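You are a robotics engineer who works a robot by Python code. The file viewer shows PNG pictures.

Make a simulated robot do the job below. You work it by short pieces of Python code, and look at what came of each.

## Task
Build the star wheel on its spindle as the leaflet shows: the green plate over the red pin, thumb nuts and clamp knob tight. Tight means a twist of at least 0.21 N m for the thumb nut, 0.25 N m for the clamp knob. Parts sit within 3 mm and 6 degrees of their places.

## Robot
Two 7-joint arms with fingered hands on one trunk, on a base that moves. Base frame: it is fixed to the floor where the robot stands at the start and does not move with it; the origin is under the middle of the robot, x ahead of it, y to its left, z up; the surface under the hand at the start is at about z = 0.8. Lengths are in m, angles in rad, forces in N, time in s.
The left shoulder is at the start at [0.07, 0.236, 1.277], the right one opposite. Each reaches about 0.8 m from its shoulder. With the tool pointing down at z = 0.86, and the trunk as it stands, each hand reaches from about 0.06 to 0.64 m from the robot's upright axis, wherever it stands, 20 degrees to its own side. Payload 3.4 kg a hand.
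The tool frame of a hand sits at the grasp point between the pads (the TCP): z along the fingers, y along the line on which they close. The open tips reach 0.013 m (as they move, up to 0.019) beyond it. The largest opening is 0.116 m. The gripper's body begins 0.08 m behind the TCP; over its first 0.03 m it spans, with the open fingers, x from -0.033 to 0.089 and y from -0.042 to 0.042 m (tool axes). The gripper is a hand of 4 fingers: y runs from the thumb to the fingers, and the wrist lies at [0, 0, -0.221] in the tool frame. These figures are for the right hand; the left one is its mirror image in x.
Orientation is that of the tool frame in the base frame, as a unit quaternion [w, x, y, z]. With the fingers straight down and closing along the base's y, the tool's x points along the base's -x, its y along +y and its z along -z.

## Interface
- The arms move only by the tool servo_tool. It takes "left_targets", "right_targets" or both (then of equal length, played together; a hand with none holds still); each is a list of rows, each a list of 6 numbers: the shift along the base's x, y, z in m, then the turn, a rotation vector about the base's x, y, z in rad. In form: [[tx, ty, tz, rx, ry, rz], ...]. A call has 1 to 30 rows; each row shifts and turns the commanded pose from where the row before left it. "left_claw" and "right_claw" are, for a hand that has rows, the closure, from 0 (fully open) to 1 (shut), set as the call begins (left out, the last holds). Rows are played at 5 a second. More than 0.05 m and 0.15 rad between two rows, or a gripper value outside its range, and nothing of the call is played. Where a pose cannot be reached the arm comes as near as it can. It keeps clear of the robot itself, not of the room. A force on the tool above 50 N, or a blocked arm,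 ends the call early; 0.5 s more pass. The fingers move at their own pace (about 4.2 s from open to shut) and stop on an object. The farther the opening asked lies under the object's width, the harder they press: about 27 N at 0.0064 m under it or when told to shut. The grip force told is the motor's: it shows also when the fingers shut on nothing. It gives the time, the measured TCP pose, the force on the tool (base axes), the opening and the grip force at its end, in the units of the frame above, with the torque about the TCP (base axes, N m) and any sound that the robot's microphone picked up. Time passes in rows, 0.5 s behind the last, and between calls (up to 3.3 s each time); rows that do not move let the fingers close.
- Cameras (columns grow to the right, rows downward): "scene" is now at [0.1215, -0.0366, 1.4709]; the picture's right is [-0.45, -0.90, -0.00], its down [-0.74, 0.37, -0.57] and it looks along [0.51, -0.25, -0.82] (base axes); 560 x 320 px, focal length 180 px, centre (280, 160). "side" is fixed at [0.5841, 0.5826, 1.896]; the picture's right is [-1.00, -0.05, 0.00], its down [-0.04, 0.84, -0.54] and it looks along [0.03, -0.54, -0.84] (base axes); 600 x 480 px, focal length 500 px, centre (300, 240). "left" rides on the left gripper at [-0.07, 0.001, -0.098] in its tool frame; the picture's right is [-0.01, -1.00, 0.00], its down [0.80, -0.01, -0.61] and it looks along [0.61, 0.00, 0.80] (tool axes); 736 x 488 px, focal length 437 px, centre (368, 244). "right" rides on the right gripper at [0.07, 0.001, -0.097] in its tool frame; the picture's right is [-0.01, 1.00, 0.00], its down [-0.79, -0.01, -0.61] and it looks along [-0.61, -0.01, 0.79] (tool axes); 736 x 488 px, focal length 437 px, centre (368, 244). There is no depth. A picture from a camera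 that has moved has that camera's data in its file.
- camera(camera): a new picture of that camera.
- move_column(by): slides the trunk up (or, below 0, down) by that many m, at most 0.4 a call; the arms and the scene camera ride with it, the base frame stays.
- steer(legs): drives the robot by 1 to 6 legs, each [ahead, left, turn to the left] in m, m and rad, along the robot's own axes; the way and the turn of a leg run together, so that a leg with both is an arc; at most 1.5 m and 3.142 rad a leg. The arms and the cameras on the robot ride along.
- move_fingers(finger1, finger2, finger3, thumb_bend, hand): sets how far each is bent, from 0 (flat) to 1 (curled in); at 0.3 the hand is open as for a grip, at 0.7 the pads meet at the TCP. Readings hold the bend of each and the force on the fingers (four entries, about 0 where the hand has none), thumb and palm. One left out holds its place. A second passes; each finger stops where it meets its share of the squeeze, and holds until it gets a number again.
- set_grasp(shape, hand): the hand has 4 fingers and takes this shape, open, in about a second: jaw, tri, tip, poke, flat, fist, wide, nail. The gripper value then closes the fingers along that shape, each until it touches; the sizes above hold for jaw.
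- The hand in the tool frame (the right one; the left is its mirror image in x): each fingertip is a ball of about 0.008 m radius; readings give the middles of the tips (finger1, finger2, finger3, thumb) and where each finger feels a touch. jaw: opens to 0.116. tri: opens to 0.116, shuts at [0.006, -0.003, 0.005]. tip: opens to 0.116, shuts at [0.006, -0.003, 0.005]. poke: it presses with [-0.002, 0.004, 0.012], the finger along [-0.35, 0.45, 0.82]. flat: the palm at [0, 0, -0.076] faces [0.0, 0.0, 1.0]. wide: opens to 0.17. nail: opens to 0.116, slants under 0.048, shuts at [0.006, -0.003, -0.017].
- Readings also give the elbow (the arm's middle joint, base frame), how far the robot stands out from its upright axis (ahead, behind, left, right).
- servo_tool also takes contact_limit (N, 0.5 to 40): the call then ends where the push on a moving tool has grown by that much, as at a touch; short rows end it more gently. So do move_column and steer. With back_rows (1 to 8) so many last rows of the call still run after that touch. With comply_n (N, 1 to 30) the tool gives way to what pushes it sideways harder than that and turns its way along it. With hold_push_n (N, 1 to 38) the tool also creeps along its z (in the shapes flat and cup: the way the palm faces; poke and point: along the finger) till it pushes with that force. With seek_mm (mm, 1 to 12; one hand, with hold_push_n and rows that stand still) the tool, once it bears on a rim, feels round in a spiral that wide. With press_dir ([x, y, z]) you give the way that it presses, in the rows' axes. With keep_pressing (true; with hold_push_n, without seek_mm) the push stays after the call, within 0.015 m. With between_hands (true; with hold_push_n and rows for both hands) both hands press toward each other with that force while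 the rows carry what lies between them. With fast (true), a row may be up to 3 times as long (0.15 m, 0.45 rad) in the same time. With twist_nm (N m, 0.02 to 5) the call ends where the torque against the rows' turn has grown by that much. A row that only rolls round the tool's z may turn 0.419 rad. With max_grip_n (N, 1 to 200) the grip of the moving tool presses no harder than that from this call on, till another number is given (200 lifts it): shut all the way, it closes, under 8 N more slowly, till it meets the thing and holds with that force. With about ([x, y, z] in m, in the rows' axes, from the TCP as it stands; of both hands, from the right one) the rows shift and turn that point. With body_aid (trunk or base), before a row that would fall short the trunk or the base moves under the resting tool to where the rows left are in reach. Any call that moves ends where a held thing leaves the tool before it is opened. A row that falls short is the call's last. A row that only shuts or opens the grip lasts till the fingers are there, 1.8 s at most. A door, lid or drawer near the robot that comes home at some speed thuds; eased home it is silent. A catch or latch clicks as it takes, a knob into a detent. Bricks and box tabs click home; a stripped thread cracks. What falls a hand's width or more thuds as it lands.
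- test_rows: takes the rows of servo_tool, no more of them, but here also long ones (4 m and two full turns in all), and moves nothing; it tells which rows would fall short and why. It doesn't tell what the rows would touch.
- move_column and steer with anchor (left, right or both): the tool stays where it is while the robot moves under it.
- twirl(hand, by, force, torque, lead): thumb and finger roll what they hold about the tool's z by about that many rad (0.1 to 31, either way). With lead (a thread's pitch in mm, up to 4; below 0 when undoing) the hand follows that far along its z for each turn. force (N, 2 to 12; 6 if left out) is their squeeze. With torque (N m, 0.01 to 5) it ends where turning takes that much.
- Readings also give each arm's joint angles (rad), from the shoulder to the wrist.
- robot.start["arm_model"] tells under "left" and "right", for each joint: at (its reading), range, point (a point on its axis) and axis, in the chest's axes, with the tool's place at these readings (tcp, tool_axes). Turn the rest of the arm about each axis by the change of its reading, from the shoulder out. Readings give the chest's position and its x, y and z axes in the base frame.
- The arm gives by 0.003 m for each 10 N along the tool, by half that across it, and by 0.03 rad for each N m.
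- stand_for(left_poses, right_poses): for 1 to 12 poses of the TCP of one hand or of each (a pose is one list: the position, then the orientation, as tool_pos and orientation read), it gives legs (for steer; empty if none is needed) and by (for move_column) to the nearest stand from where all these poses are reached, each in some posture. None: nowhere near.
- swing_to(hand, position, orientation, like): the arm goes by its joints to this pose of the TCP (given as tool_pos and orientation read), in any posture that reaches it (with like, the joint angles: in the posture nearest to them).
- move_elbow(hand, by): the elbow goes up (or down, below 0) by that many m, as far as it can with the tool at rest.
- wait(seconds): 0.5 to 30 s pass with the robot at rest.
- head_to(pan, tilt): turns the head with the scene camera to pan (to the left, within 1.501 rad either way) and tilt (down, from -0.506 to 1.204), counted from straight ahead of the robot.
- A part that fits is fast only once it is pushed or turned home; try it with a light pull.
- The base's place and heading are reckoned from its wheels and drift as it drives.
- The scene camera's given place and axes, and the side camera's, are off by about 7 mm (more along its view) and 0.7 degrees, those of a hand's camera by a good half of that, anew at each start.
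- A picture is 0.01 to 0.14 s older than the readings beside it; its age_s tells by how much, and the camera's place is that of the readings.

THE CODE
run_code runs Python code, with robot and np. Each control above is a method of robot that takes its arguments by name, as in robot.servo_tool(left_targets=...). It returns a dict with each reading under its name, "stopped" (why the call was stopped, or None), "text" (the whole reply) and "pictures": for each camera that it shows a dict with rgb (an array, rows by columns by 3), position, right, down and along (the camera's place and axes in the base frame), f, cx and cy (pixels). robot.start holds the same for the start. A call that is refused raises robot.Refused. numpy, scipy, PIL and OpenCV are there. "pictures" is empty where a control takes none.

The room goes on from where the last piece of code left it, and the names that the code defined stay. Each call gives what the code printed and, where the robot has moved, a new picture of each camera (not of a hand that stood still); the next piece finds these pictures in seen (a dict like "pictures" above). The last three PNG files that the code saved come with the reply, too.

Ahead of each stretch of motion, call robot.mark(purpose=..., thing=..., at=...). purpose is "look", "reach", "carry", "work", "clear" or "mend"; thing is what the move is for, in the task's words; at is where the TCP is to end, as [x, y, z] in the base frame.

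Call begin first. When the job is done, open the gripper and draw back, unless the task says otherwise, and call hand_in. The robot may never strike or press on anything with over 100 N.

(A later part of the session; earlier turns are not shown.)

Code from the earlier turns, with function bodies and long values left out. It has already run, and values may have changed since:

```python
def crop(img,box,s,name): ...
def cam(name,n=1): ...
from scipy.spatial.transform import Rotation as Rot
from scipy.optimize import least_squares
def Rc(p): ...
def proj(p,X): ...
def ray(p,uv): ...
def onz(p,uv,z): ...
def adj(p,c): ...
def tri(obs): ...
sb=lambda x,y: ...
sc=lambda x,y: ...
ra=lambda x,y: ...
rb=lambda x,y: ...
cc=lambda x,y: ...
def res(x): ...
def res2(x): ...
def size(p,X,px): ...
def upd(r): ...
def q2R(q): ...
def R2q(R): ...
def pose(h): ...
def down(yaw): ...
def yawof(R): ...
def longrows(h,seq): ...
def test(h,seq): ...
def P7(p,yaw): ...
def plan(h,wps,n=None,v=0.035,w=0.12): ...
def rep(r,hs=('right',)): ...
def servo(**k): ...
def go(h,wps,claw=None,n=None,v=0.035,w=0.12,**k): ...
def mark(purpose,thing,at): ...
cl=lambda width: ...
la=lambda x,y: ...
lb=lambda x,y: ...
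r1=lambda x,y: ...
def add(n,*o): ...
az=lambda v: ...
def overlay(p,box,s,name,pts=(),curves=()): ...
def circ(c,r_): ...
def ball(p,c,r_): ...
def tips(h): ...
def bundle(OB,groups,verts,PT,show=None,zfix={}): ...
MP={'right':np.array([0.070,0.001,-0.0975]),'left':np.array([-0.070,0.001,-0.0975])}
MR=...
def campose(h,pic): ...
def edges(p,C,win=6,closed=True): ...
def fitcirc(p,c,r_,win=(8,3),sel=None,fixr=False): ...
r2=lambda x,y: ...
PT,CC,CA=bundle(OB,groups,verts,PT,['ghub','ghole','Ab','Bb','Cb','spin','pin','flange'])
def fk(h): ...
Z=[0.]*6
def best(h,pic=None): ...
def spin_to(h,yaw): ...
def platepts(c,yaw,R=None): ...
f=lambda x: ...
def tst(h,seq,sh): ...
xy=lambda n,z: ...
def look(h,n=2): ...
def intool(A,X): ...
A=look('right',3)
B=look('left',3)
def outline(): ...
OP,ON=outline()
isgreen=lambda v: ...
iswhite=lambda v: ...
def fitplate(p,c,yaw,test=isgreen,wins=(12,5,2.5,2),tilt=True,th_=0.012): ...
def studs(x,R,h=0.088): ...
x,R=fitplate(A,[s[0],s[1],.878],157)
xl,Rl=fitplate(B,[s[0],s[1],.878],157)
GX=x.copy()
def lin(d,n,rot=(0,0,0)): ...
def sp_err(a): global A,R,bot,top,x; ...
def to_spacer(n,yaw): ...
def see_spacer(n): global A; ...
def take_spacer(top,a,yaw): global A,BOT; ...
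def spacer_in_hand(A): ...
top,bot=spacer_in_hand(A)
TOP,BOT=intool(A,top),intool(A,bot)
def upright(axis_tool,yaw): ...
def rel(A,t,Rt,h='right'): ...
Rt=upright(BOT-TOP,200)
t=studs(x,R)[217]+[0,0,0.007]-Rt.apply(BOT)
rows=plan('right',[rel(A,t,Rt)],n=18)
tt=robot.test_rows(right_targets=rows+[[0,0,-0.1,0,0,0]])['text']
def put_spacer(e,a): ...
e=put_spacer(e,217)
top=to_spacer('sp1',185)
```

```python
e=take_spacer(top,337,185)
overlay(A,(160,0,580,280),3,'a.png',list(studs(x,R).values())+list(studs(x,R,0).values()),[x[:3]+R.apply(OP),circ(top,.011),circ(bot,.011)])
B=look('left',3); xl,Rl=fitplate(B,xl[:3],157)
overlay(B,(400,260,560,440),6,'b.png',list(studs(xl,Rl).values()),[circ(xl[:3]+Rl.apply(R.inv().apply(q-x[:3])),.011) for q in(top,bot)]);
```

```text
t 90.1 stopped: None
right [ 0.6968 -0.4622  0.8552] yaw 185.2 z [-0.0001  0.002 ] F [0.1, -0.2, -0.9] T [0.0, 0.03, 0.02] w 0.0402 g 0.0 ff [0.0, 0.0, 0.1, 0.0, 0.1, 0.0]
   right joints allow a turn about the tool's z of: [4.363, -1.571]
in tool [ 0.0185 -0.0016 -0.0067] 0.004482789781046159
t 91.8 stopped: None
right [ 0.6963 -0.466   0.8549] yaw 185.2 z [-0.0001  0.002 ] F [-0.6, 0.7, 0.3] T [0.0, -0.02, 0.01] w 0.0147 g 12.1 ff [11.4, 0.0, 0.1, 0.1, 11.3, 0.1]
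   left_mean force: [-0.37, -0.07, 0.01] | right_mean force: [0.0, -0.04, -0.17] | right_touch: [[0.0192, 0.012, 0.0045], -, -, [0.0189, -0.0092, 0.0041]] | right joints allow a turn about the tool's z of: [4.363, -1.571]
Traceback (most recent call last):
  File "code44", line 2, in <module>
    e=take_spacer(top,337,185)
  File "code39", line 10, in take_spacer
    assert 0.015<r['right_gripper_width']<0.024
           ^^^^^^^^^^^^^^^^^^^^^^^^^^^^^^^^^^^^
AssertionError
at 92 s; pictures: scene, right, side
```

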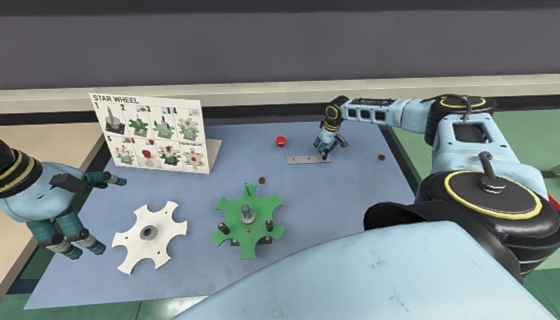

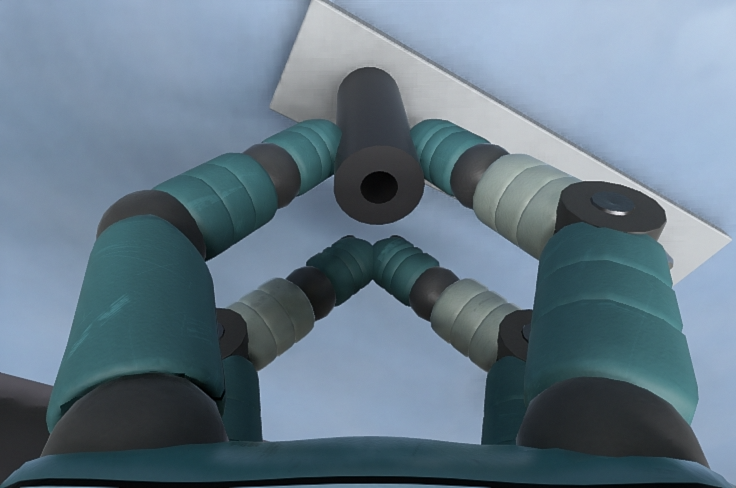

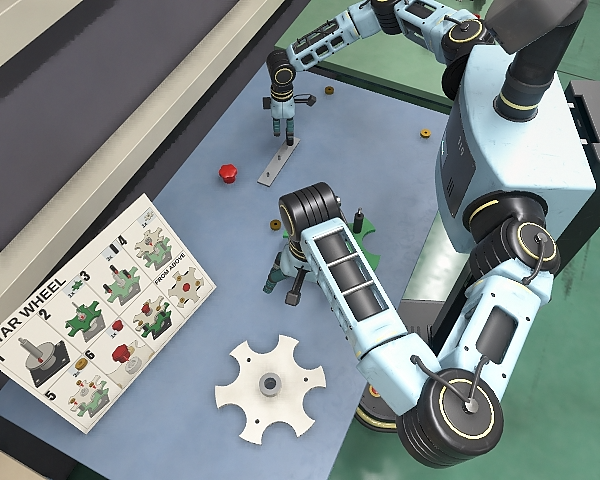

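```python
A=look('right',3); top,bot=spacer_in_hand(A); TOP,BOT=intool(A,top),intool(A,bot); print(TOP,BOT)
ax=BOT-TOP; ax[:2]*=0.7
Rt=upright(ax,180); stud=studs(GX,Rot.from_rotvec([0,0,np.radians(GX[3])]))[337]
t=stud+[0,0,0.010]-Rt.apply(BOT); p=pose('right')[0]
mark('carry','spacer',[t[0],t[1],0.928])
mid=p+(t-p)*0.5; mid[2]=t[2]+0.015; t2=p+(t-p)*0.97; t2[2]=t[2]+0.018
go('right',[(p+[0,0,.012],pose('right')[1]),(p+[0,0,.06],pose('right')[1]),(mid,Rt),(t2,Rt),(t,Rt)],v=0.03)
e=sp_err(337)
overlay(A,(160,0,580,280),3,'a.png',list(studs(x,R).values())+list(studs(x,R,0).values()),[x[:3]+R.apply(OP),circ(top,.011),circ(bot,.011)])
B=look('left',3); xl,Rl=fitplate(B,xl[:3],157)
overlay(B,(400,260,560,440),6,'b.png',list(studs(xl,Rl).values()),[circ(xl[:3]+Rl.apply(R.inv().apply(q-x[:3])),.011) for q in(top,bot)]);
```

```text
[ 0.0178  0.0019 -0.007 ] [ 0.0183 -0.0005  0.053 ]
t 97.4 stopped: None
right [ 0.6419 -0.0965  1.0307] yaw 180.2 z [0.004 0.024] F [0.3, 0.1, -0.6] T [-0.01, 0.07, 0.02] w 0.0138 g 8.4 ff [8.3, 0.0, 0.0, 0.0, 8.3, 0.0]
   right_touch: [[0.0193, 0.0108, 0.0052], -, -, [0.0185, -0.0097, 0.0055]] | right joints allow a turn about the tool's z of: [3.142, -2.793]
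plate fit [  0.5513  -0.0672   0.8798 157.525    0.0068   0.0201] n 62 med 0.11
err [ 0.0033 -0.0031 -0.0126] spacer lean [-0.0002 -0.0015 -0.06  ]
plate fit [  0.5542  -0.0674   0.8819 157.6225   0.0016  -0.0018] n 232 med 0.19
at 97 s; pictures: scene, right, side, a.png, b.png
```

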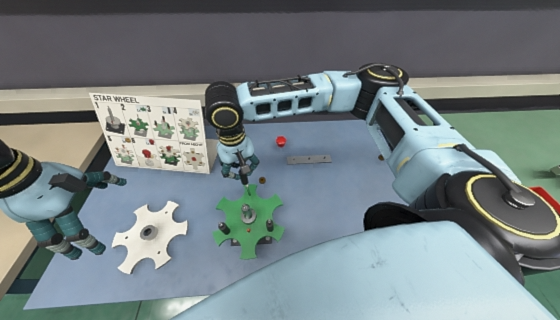

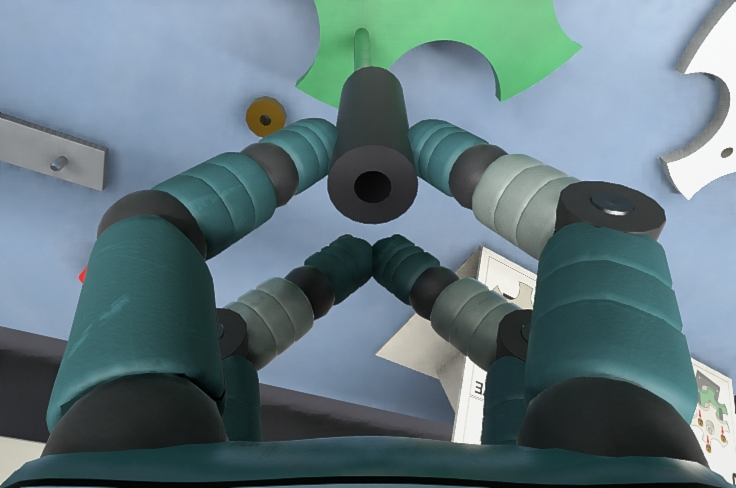

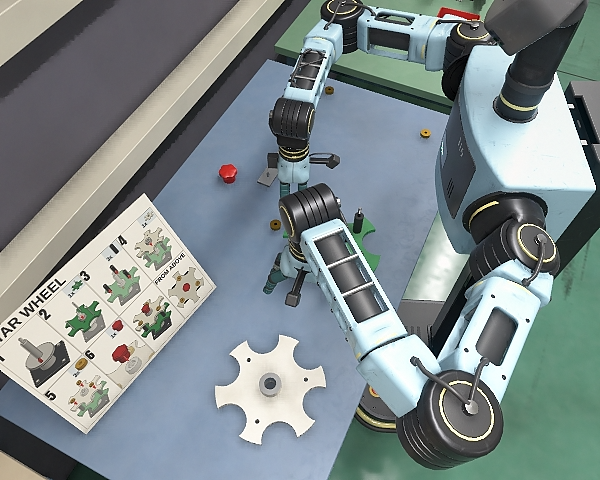

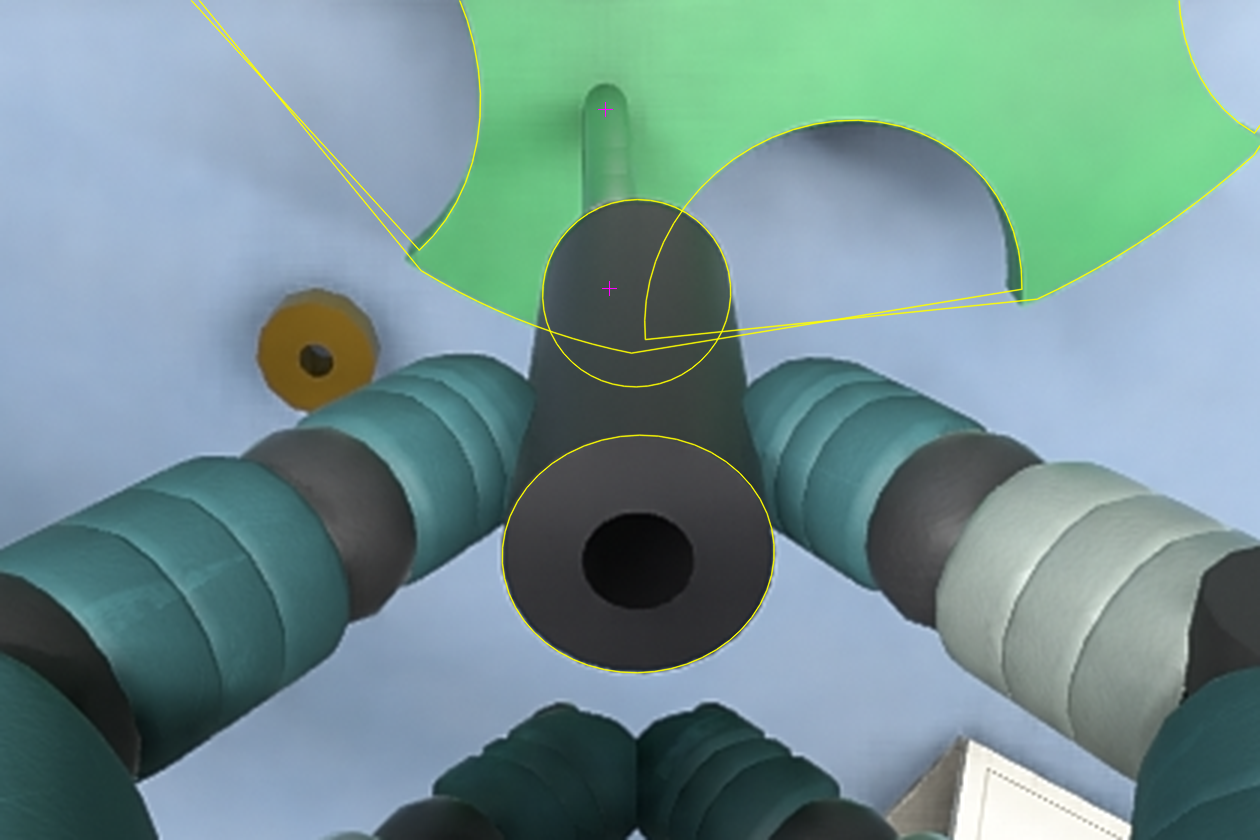

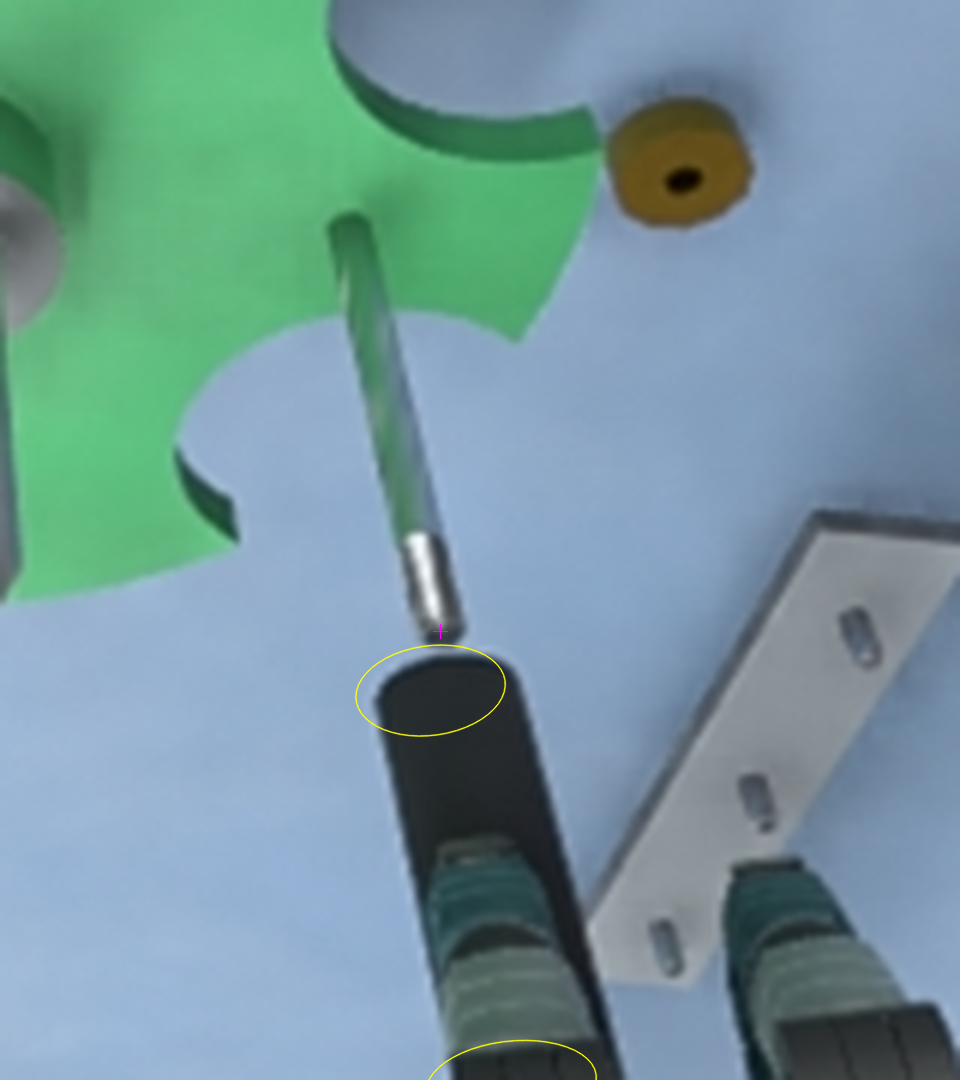

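```python
def sp_err(a):
    global A,top,bot,x,R,B,xl,Rl
    A=look('right',3); top,bot=spacer_in_hand(A); x,R=fitplate(A,GX[:3],GX[3],tilt=False); e=studs(x,R)[a]-bot
    B=look('left',3); xl,Rl=fitplate(B,xl[:3],157); sl=studs(xl,Rl)[a]; b=sl-e; ub=proj(B,b)[0]
    ob=fitcirc(B,b,.011,(4,2),sel=lambda q:q[:,1]<ub[1]-1,fixr=True); el=sl-ob[0]
    overlay(B,(400,260,560,440),6,'b.png',[sl],[circ(ob[0],.011)])
    print('err right',e,'left',el,'lean',bot-top); return e,el
e,el=sp_err(337)
```

```text
plate fit [  0.5511  -0.067    0.8785 157.3802   0.       0.    ] n 62 med 0.19
plate fit [  0.5542  -0.0675   0.8819 157.6299   0.0014  -0.0018] n 232 med 0.19
err right [ 0.0012 -0.0024 -0.0122] left [ 0.0011  0.0001 -0.0122] lean [-0.0005  0.0018 -0.06  ]
at 97 s; pictures: b.png
```

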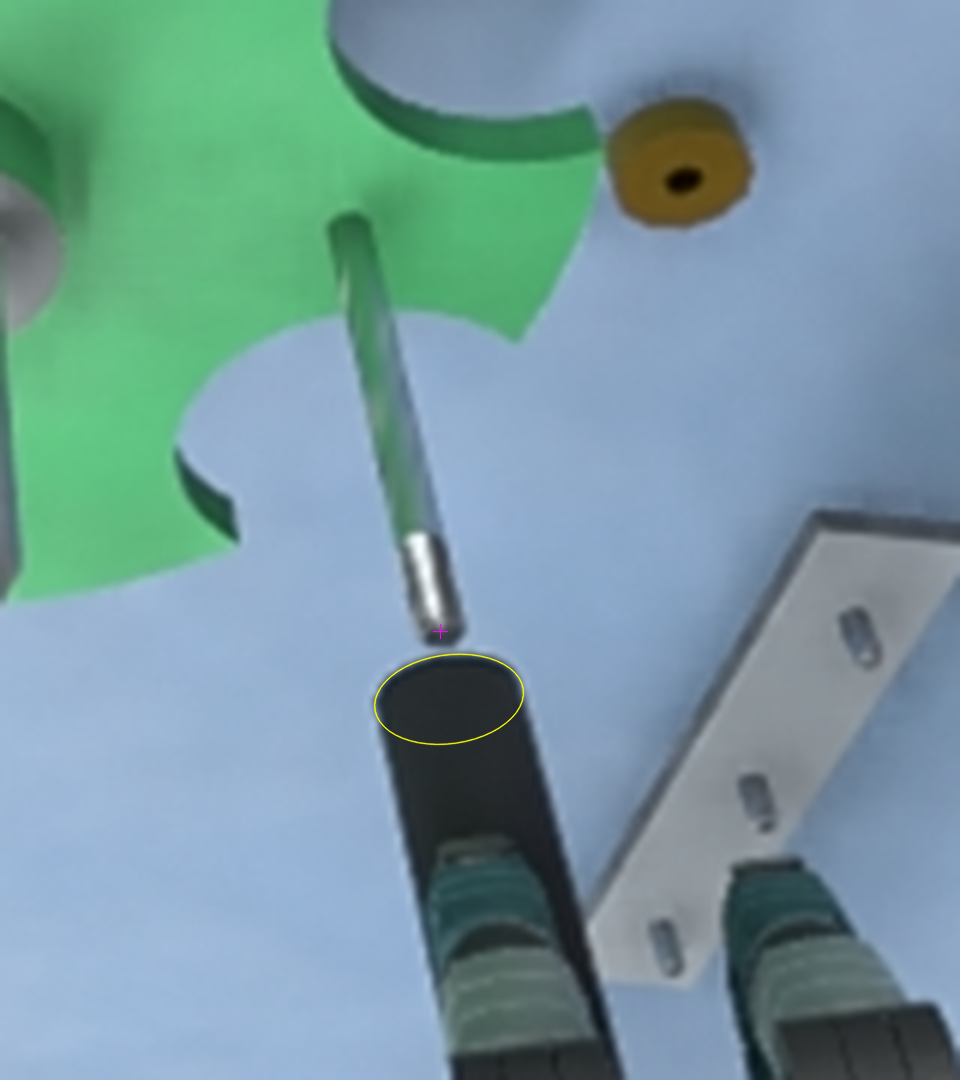

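```python
v=(bot-top)/np.linalg.norm(bot-top); w_=np.cross(v,[0,0,-1.]); Q=Rot.from_rotvec(w_)
arm=bot-A['tp']; d=np.array([e[0],e[1],e[2]+.002])+arm-Q.apply(arm)
r=servo(right_targets=[[d[0],d[1],d[2]*.5,*w_],[0,0,d[2]*.5,0,0,0]])
e,el=sp_err(337); e[0]=(e[0]+el[0])/2
if np.linalg.norm(e[:2])<0.002:
    r=servo(right_targets=[[e[0]*.7,e[1]*.7,-0.0015,0,0,0],[0,0,-0.004,0,0,0]]+[[0,0,-0.015,0,0,0]]*6,contact_limit=4.5)
    A=look('right',3); top,bot=spacer_in_hand(A); print(bot)
```

```text
t 98.3 stopped: None
right [ 0.6417 -0.0971  1.0193] yaw 180.1 z [ 0.01  -0.002] F [-0.2, 0.1, -0.5] T [0.0, -0.02, 0.04] w 0.0138 g 8.3 ff [7.5, 0.1, 0.0, 0.1, 7.4, 0.0]
   right_touch: [[0.0193, 0.0116, 0.004], -, -, [0.0177, -0.0085, 0.0046]] | right joints allow a turn about the tool's z of: [3.142, -2.793]
plate fit [  0.5527  -0.0682   0.8768 157.3473   0.       0.    ] n 61 med 0.19
plate fit [  0.5541  -0.0675   0.8819 157.6491   0.0015  -0.0024] n 233 med 0.19
err right [ 0.0002 -0.0003 -0.0024] left [ 0.0001  0.0008 -0.0024] lean [ 0.     -0.0003 -0.06  ]
t 103.0 stopped: stopped in row 8 (right hand): the force on the tool changed by as much as was asked; the commanded pose now lies on the row's line, as far along as the tool got
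right [ 0.6428 -0.0979  0.9291] yaw 180.1 z [ 0.008 -0.002] F [-1.4, 0.7, 1.6] T [0.0, 0.08, -0.02] w 0.0139 g 3.1 ff [4.3, 0.0, 0.0, 0.0, 3.6, 0.0]
   right_touch: [[0.0191, 0.011, 0.0037], -, -, [0.0182, -0.0092, 0.0048]] | right joints allow a turn about the tool's z of: [3.665, -2.793] | stopped in row 8 (right hand): the force on the tool changed by as much as was asked; the commanded pose now lies on the row's line, as far along as the tool got
[ 0.6238 -0.0991  0.878 ]
at 103 s; pictures: scene, right, side, b.png
```

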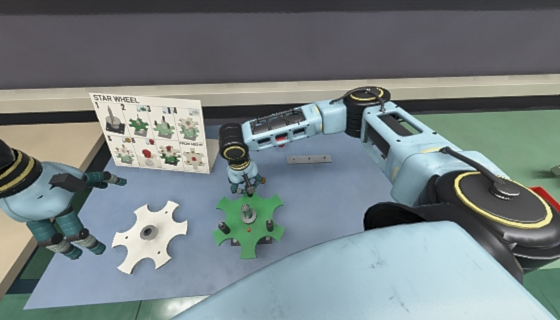

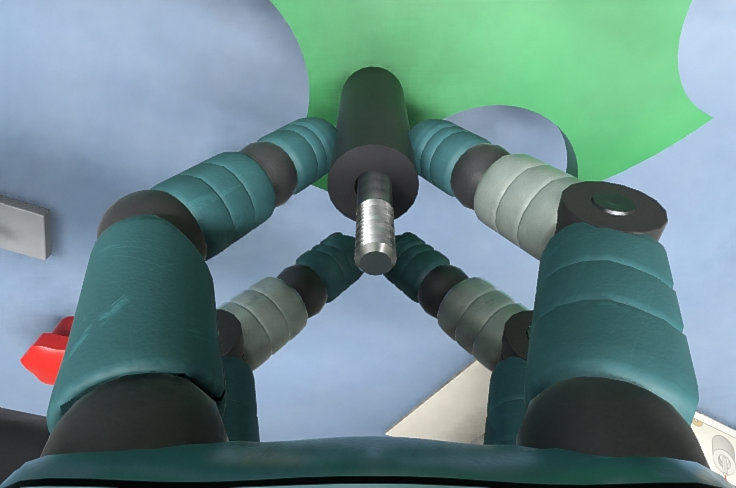

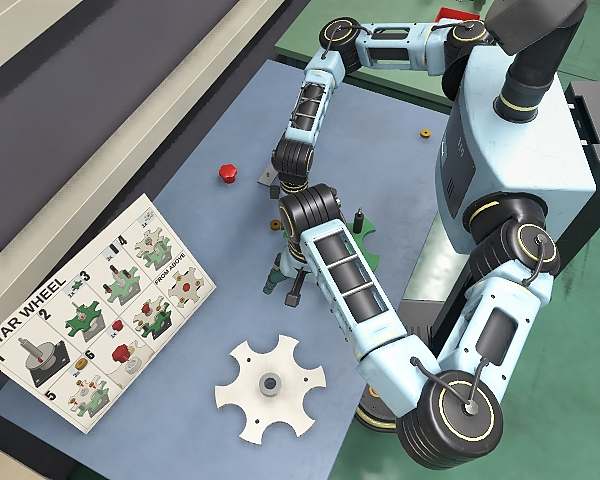

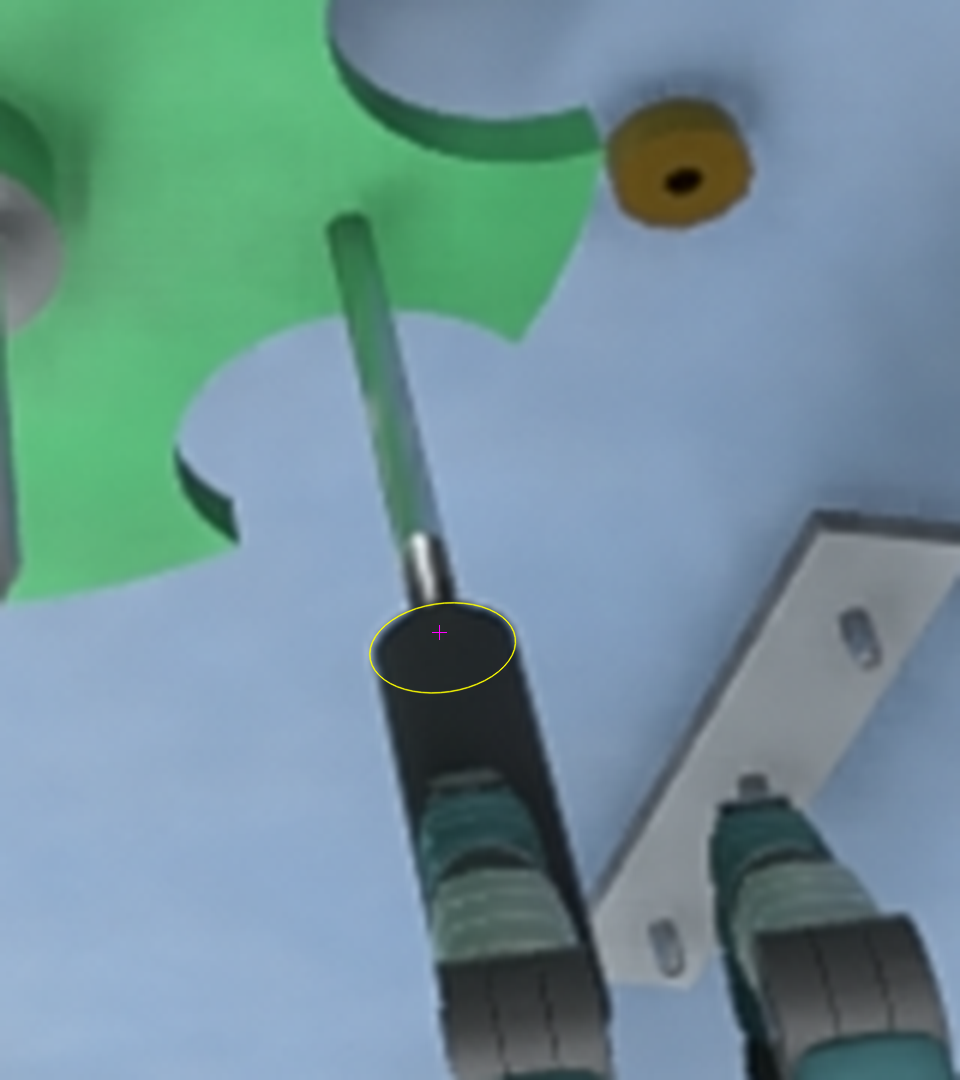

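```python
CC['R']=CC['R']+np.array([0,0.0018,-0.0024,0,0,0]); GX[2]+=0.003
def toolcam(h,c):
    M=MR[h].as_matrix(); return adj(dict(position=MP[h],right=M[:,0],down=M[:,1],along=M[:,2],f=436.9,cx=368.,cy=244.),c)
def feats(h,c):
    p=toolcam(h,c); sgn=1 if h=='right' else -1; o=[]
    for sx in(1,-1):
        for sy in(-1,1):
            u=proj(p,ball(p,np.array([sx*sgn*.019,sy*sgn*.066,.005]),.008)); o+=[u[:,0].max() if sy<0 else u[:,0].min(),u[:,1].min()]
    return np.array(o)
fr=np.array([159,118,582,118,191,231,549,231.]); fl=np.array([144.5,118,615.5,124,181.5,242,572.5,245.5])
dr=fr-feats('right',CC['R']); print(dr)
so=least_squares(lambda t:feats('left',np.r_[t,CC['L'][3:]])+dr*1.1-fl,CC['L'][:3]); print(so.x,CC['L'],so.fun)
CC['L']=np.r_[so.x,CC['L'][3:]]
p=pose('right')[0]
mark('clear','spacer',[p[0],p[1],1.01])
servo(right_targets=[Z]*2,right_claw=cl(0.05))
W=PT['whub']+[0.004,0.001,0.003]
mark('reach','white plate',[W[0],W[1],0.83])
rr=plan('right',[([p[0],p[1],1.02],180),([0.635,-0.19,1.09],228),([0.62,-0.30,1.13],278)],n=22)
ll=plan('left',[([W[0],W[1],0.98],200),([W[0],W[1],0.89],193.4)],n=22)
print(np.abs(rr).max(0))
tt=robot.test_rows(right_targets=rr,left_targets=ll)['text']; print(tt)
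if tt.startswith('every'):
    r=servo(right_targets=rr,left_targets=ll,left_claw=cl(0.066))
```

```text
[ 0.8091 -7.0999 -1.8322 -6.2098 -1.2706 -8.2168 -0.2923 -7.7577]
[-0.0028 -0.0022  0.0074] [-0.0026  0.0002  0.0064 -0.0008  0.0001 -0.0009] [ 0.539  -0.3564  0.0106 -0.0616 -0.5404 -0.0305 -0.126   0.5536]
t 104.4 stopped: None
right [ 0.6421 -0.0985  0.9277] yaw 180.1 z [ 0.01  -0.002] F [0.8, 0.3, -0.9] T [-0.03, -0.02, -0.02] w 0.0496 g 0.1 ff [0.0, 0.0, 0.0, 0.0, 0.1, 0.0]
   left_mean force: [-0.13, -0.04, -0.03] | right_mean force: [-0.49, 0.11, 0.49] | right joints allow a turn about the tool's z of: [3.665, -2.793]
[0.0021 0.0155 0.0299 0.0007 0.0034 0.1067]
every row is in reach
left fingertips at the last pose, as now bent (base frame): [[0.679, 0.326, 0.885], [0.642, 0.317, 0.885], [0.673, 0.188, 0.885], [0.71, 0.197, 0.885]]
right fingertips at the last pose, as now bent (base frame): [[0.59, -0.324, 1.127], [0.585, -0.286, 1.127], [0.649, -0.277, 1.127], [0.655, -0.315, 1.126]]
t 110.1 stopped: None
left [0.6766 0.2568 0.8888] yaw 193.4 z [0. 0.] F [-0.2, -0.1, -0.2] T [-0.01, -0.01, 0.05] w 0.0658 g 0.0 ff [0.0, 0.0, 0.1, 0.0, 0.0, 0.0]
right [ 0.6197 -0.3005  1.1303] yaw 278.0 z [ 0. -0.] F [-0.1, 0.0, -0.3] T [0.02, -0.03, -0.05] w 0.0496 g 0.1 ff [0.0, 0.0, 0.1, 0.1, 0.0, 0.1]
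   left joints allow a turn about the tool's z of: [2.443, -3.491] | right joints allow a turn about the tool's z of: [5.236, -0.524]
at 110 s; pictures: scene, right, left, side
```

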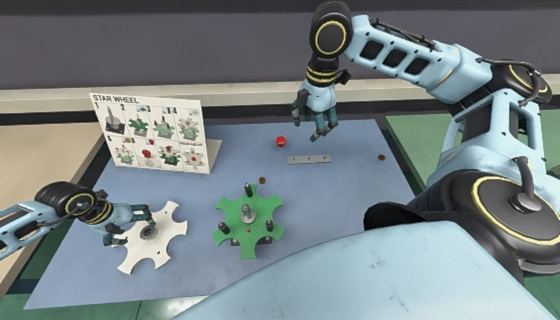

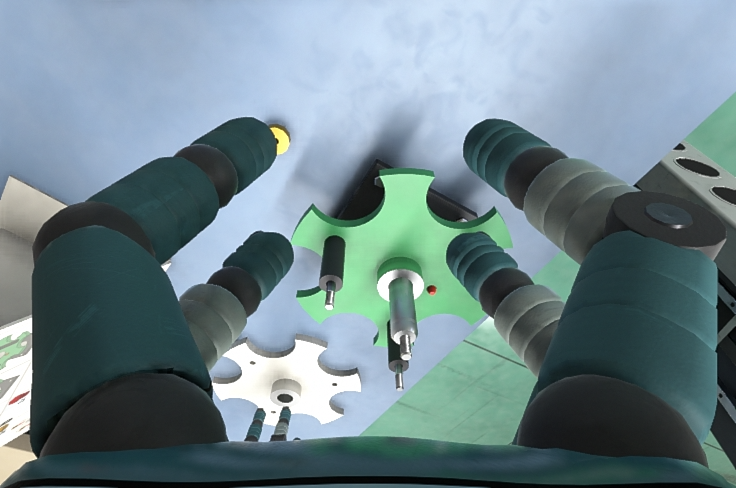

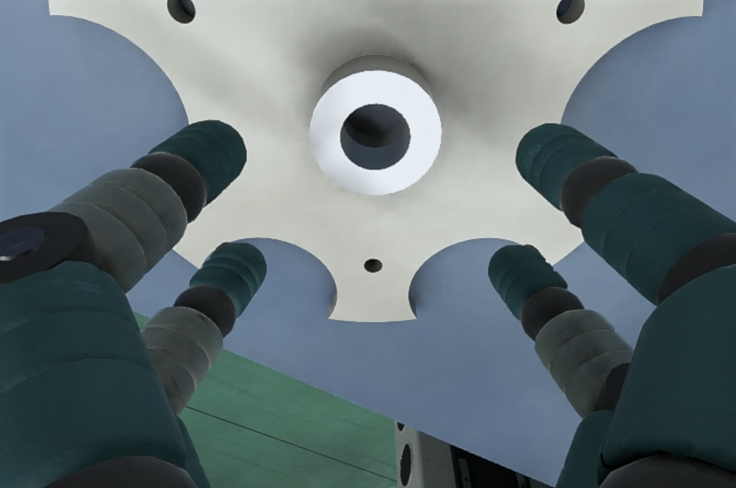

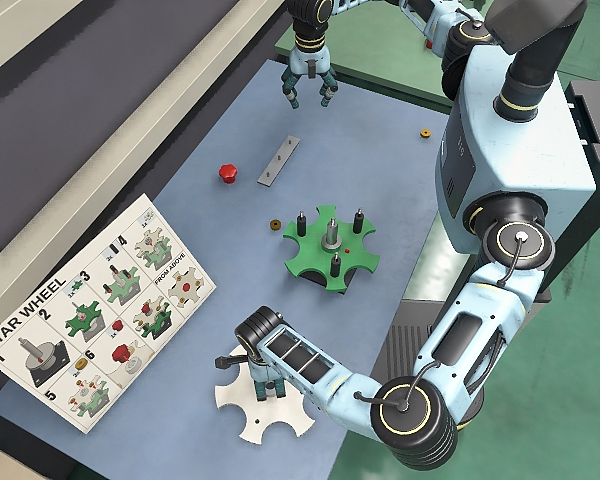

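```python
B=look('left',3); xw,Rw=fitplate(B,W-[0,0,.02],193.4,iswhite)
hub=xw[:3]+Rw.apply([0,0,.02]); o=fitcirc(B,hub,.024,(5,2)); print(o,intool(B,hub),intool(B,o[0]))
for a in (0,120,240):
    c=xw[:3]+Rw.apply([.078*np.cos(np.radians(a)),.078*np.sin(np.radians(a)),0]); h_=fitcirc(B,c,.0047,(3,2)); print(a,h_[0]-c,h_[1])
A=look('right',4); xg,Rg=fitplate(A,GX[:3],GX[3]); AO=A
d=o[0]-(B['tp']+B['tR'].apply([0,0,-0.0015])); print(d)
r=servo(left_targets=lin(d,5))
B=look('left',3); o=fitcirc(B,o[0],.024,(12,5,2)); hub=B['position']+(o[0]-B['position'])*.024/o[1]; q=intool(B,hub); print(o,q)
if np.abs(q).max()<0.005:
    d=B['tR'].apply(q-[0,0,-.0015])*.8
    r=servo(left_targets=[[*d,0,0,0]]+[Z]*7,left_claw=1.0)
```

```text
plate fit [  0.675    0.2605   0.8091 193.8925   0.0013  -0.0039] n 117 med 0.19
(array([0.6751, 0.2605, 0.8291]), np.float64(0.02395373760595994), np.float64(0.06129353763148146)) [-0.0008  0.0004  0.0597] [-0.001   0.0005  0.0597]
0 [0.0001 0.0001 0.    ] 0.0045547930491083456
120 [0.0001 0.0001 0.    ] 0.004740947399692273
240 [0.0001 0.     0.    ] 0.0047225284742822785
plate fit [  0.5546  -0.0668   0.8814 156.7363   0.0042  -0.0007] n 186 med 0.20
[ 0.0009  0.0007 -0.0612]
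t 111.4 stopped: None
left [0.6763 0.2592 0.8293] yaw 193.4 z [-0.002  -0.0002] F [-0.4, -0.1, 0.3] T [-0.04, 0.06, -0.01] w 0.0658 g 0.0 ff [0.1, 0.1, 0.0, 0.1, 0.0, 0.0]
   left joints allow a turn about the tool's z of: [2.443, -3.665]
(array([0.6749, 0.2591, 0.8291]), np.float64(0.02415324828328137), np.float64(0.042396938979786386)) [-0.0002  0.0001  0.0003]
t 114.4 stopped: None
left [0.6759 0.2577 0.8265] yaw 193.4 z [-0.002  -0.0002] F [0.2, 0.5, 0.0] T [0.01, -0.01, 0.02] w 0.0262 g 19.0 ff [22.1, 19.6, 22.4, 0.0, 18.4, 0.0]
   left_mean force: [-0.03, 0.24, 0.07] | left_touch: [[-0.0166, 0.0146, 0.0042], [0.0143, 0.0192, 0.0034], [0.0162, -0.0171, 0.0042], [-0.0156, -0.0147, 0.0024]] | right_mean force: [-0.01, 0.08, 0.04] | left joints allow a turn about the tool's z of: [2.443, -3.665]
at 114 s; pictures: scene, left, side
```

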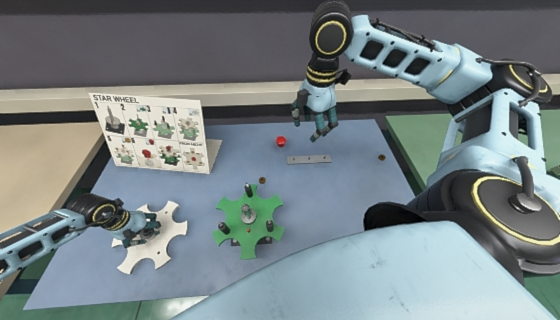

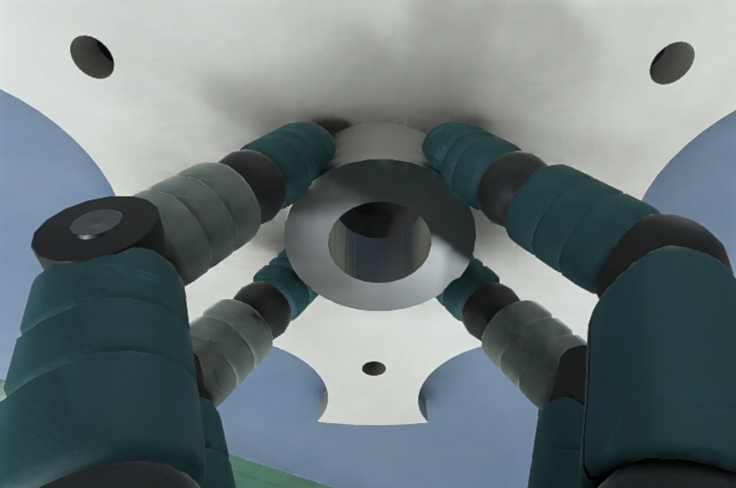

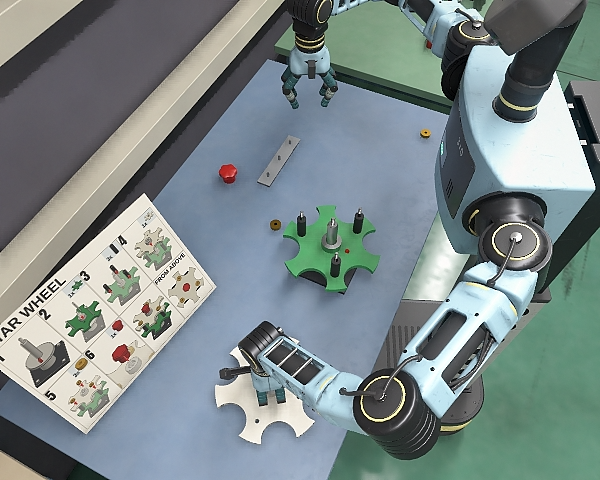

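```python
def white_in_hand(B):
    c=B['tp']+B['tR'].apply([0,0,-.001]); o=fitcirc(B,c,.024,(8,3,2)); hub=B['position']+(o[0]-B['position'])*.024/o[1]
    yaw=yawof(B['tR'])+.5; ML=[np.array([0,0,.02])]; U=[proj(B,hub)[0]]
    for a in (0,120,240):
        m=np.array([.078*np.cos(np.radians(a)),.078*np.sin(np.radians(a)),0]); c=hub-[0,0,.02]+Rot.from_rotvec([0,0,np.radians(yaw)]).apply(m)
        h_=fitcirc(B,c,.0047,(7,3,2)); ML.append(m); U.append(proj(B,h_[0])[0])
    RR=lambda x:Rot.from_rotvec([x[4],x[5],0])*Rot.from_rotvec([0,0,np.radians(x[3])])
    so=least_squares(lambda x:(proj(B,x[:3]+RR(x).apply(ML))-U).ravel(),[*(hub-[0,0,.02]),yaw,0,0],x_scale=[.001]*3+[1,.01,.01])
    print('white',so.x,'res %.2f'%np.abs(so.fun).max()); return so.x,RR(so.x)
B=look('left',3); xw,Rw=white_in_hand(B)
p,Rl_=pose('left'); Rt=Rot.from_rotvec([0,0,np.radians(217.3-xw[3])])*Rl_
t=np.array([0.5535,-0.067,1.033])
mark('carry','white plate',[t[0],t[1],0.972])
mid=p+(t-p)*0.3; mid[2]=1.025
r=go('left',[(p+[0,0,.06],Rl_),(mid,spin_to('left',205)),(p*.3+t*.7+[0,0,1.04-(p*.3+t*.7)[2]],spin_to('left',213)),(t,Rt)],v=0.03)
B=look('left',3); xw,Rw=white_in_hand(B)
A=look('right',4); A2=dict(AO); A2['rgb']=A['rgb']
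x2,R2_=fitplate(A2,xg[:3],xg[3],wins=(3,2,2)); x3,R3_=fitplate(A2,xw[:3],xw[3],iswhite)
overlay(A2,(220,150,580,450),3.5,'a.png',[],[x2[:3]+R2_.apply(OP),x3[:3]+R3_.apply(OP)]);
```

```text
white [  0.6752   0.2594   0.811  193.5076  -0.0034  -0.0097] res 0.08
t 120.1 stopped: None
left [ 0.5554 -0.066   1.0316] yaw 217.2 z [-0.0013 -0.0025] F [0.3, 0.0, -4.7] T [-0.05, 0.02, 0.01] w 0.0257 g 27.4 ff [27.3, 23.6, 29.3, 0.1, 23.7, 0.0]
   left_touch: [[-0.0158, 0.0148, 0.0043], [0.0155, 0.0181, 0.0046], [0.0159, -0.0172, 0.0039], [-0.0159, -0.0151, 0.0028]] | left joints allow a turn about the tool's z of: [3.665, -2.094]
white [  0.5554  -0.065    1.0161 216.6917   0.0037  -0.0103] res 0.11
plate fit [  0.5545  -0.0662   0.8813 156.8391  -0.0004  -0.0021] n 155 med 0.28
plate fit [  0.5557  -0.0663   1.0174 216.4299   0.006   -0.0081] n 174 med 0.19
at 120 s; pictures: scene, left, side, a.png
```

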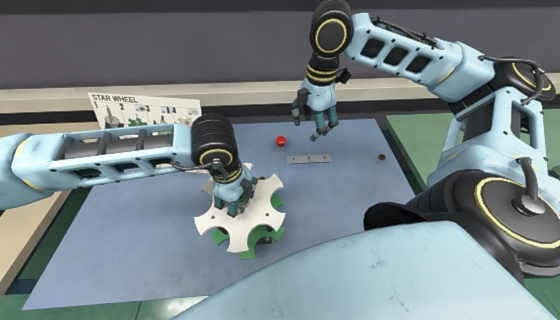

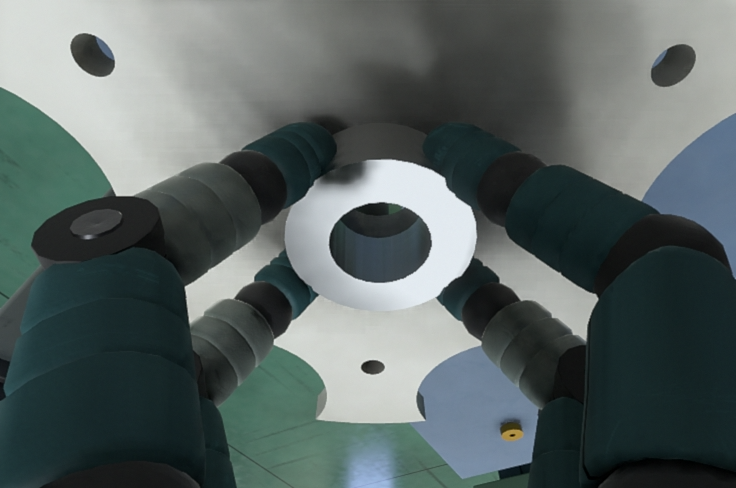

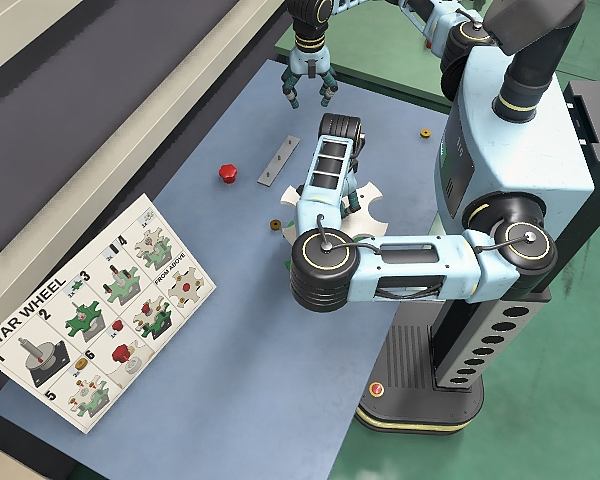

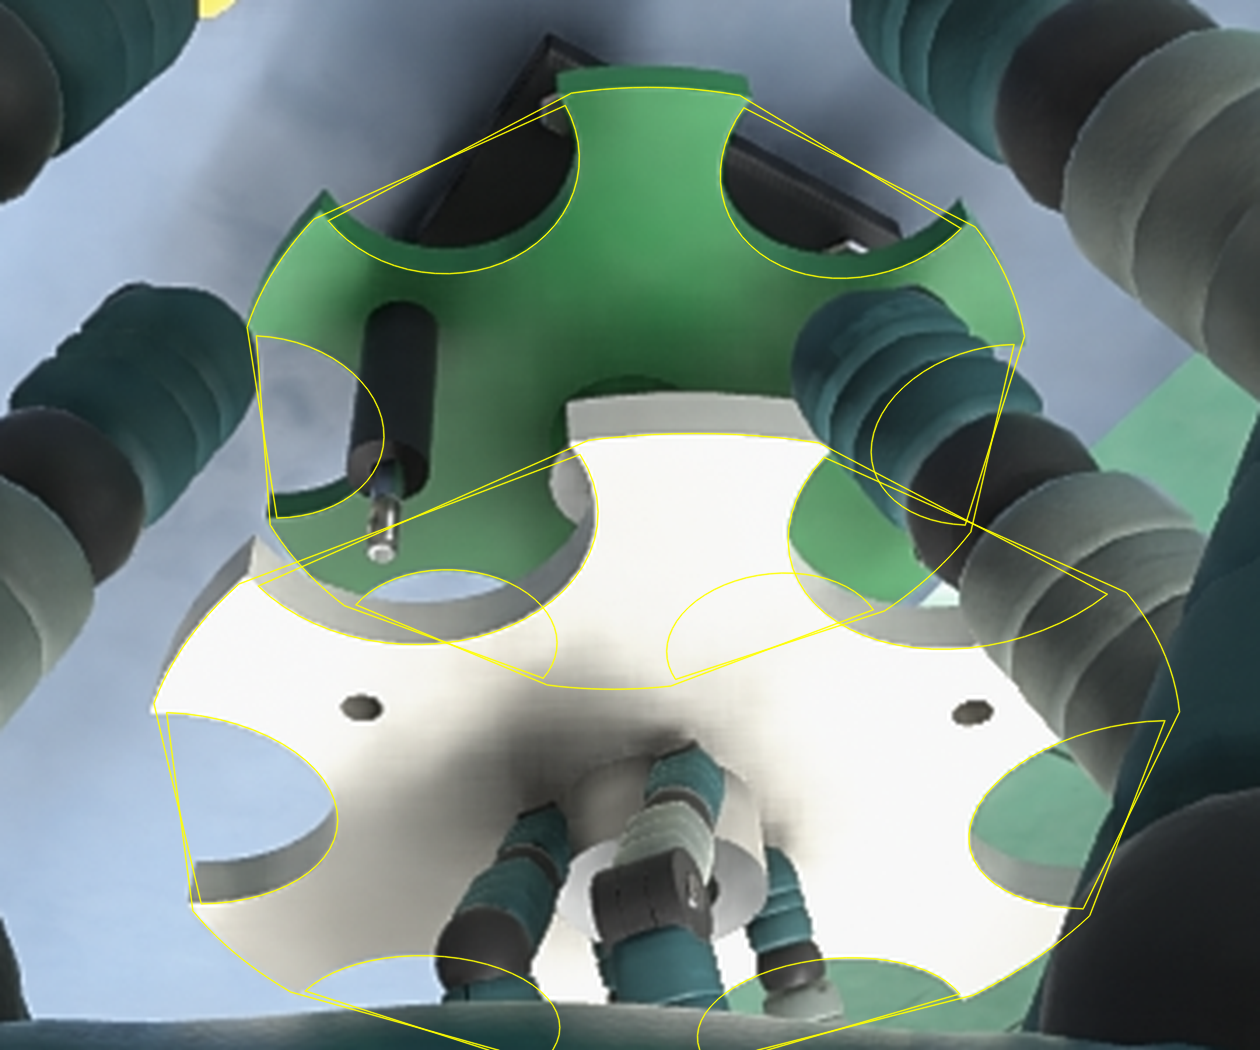

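```python
r=servo(left_targets=lin([-0.0012,-0.0004,-0.033],4,[-0.003,0.007,0.007]))
def wcheck():
    global B,xw,Rw,x2,x3,R2_,R3_
    B=look('left',3); xw,Rw=white_in_hand(B)
    A=look('right',4); A2=dict(AO); A2['rgb']=A['rgb']
    x2,R2_=fitplate(A2,xg[:3],xg[3],wins=(3,2,2),tilt=False); x3,R3_=fitplate(A2,xw[:3],xw[3],iswhite)
    overlay(A2,(220,150,580,450),3.5,'a.png',list(studs(xg,Rg).values()),[x3[:3]+R3_.apply(OP)])
    B2=dict(B); B2['rgb']=np.clip((B['rgb']/255.)**.6*255,0,255).astype(np.uint8)
    c=xw[:3]+Rw.apply([0,0,xg[2]+.110-x3[2]])
    overlay(B2,(315,180,445,300),8,'b.png',[c],[circ(c,.004),circ(xw[:3]+Rw.apply([0,0,.02]),.0128)])
    return c
c=wcheck()
```

```text
t 121.6 stopped: None
left [ 0.5541 -0.0671  1.0022] yaw 217.7 z [-0.0101 -0.0077] F [0.1, 0.4, -5.1] T [0.02, -0.01, -0.01] w 0.0257 g 27.5 ff [27.4, 23.7, 29.4, 0.0, 23.8, 0.0]
   left_touch: [[-0.0163, 0.0149, 0.0043], [0.0148, 0.0182, 0.0044], [0.0156, -0.0166, 0.0041], [-0.0157, -0.0147, 0.003]] | left joints allow a turn about the tool's z of: [3.665, -2.094]
white [  0.5547  -0.0657   0.9844 217.283    0.0021  -0.0048] res 0.07
plate fit [  0.5543  -0.0658   0.8809 156.8812  -0.       0.    ] n 108 med 0.30
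plate fit [  0.5542  -0.0668   0.987  216.9726   0.0016  -0.0007] n 189 med 0.21
at 122 s; pictures: scene, left, side, a.png, b.png
```

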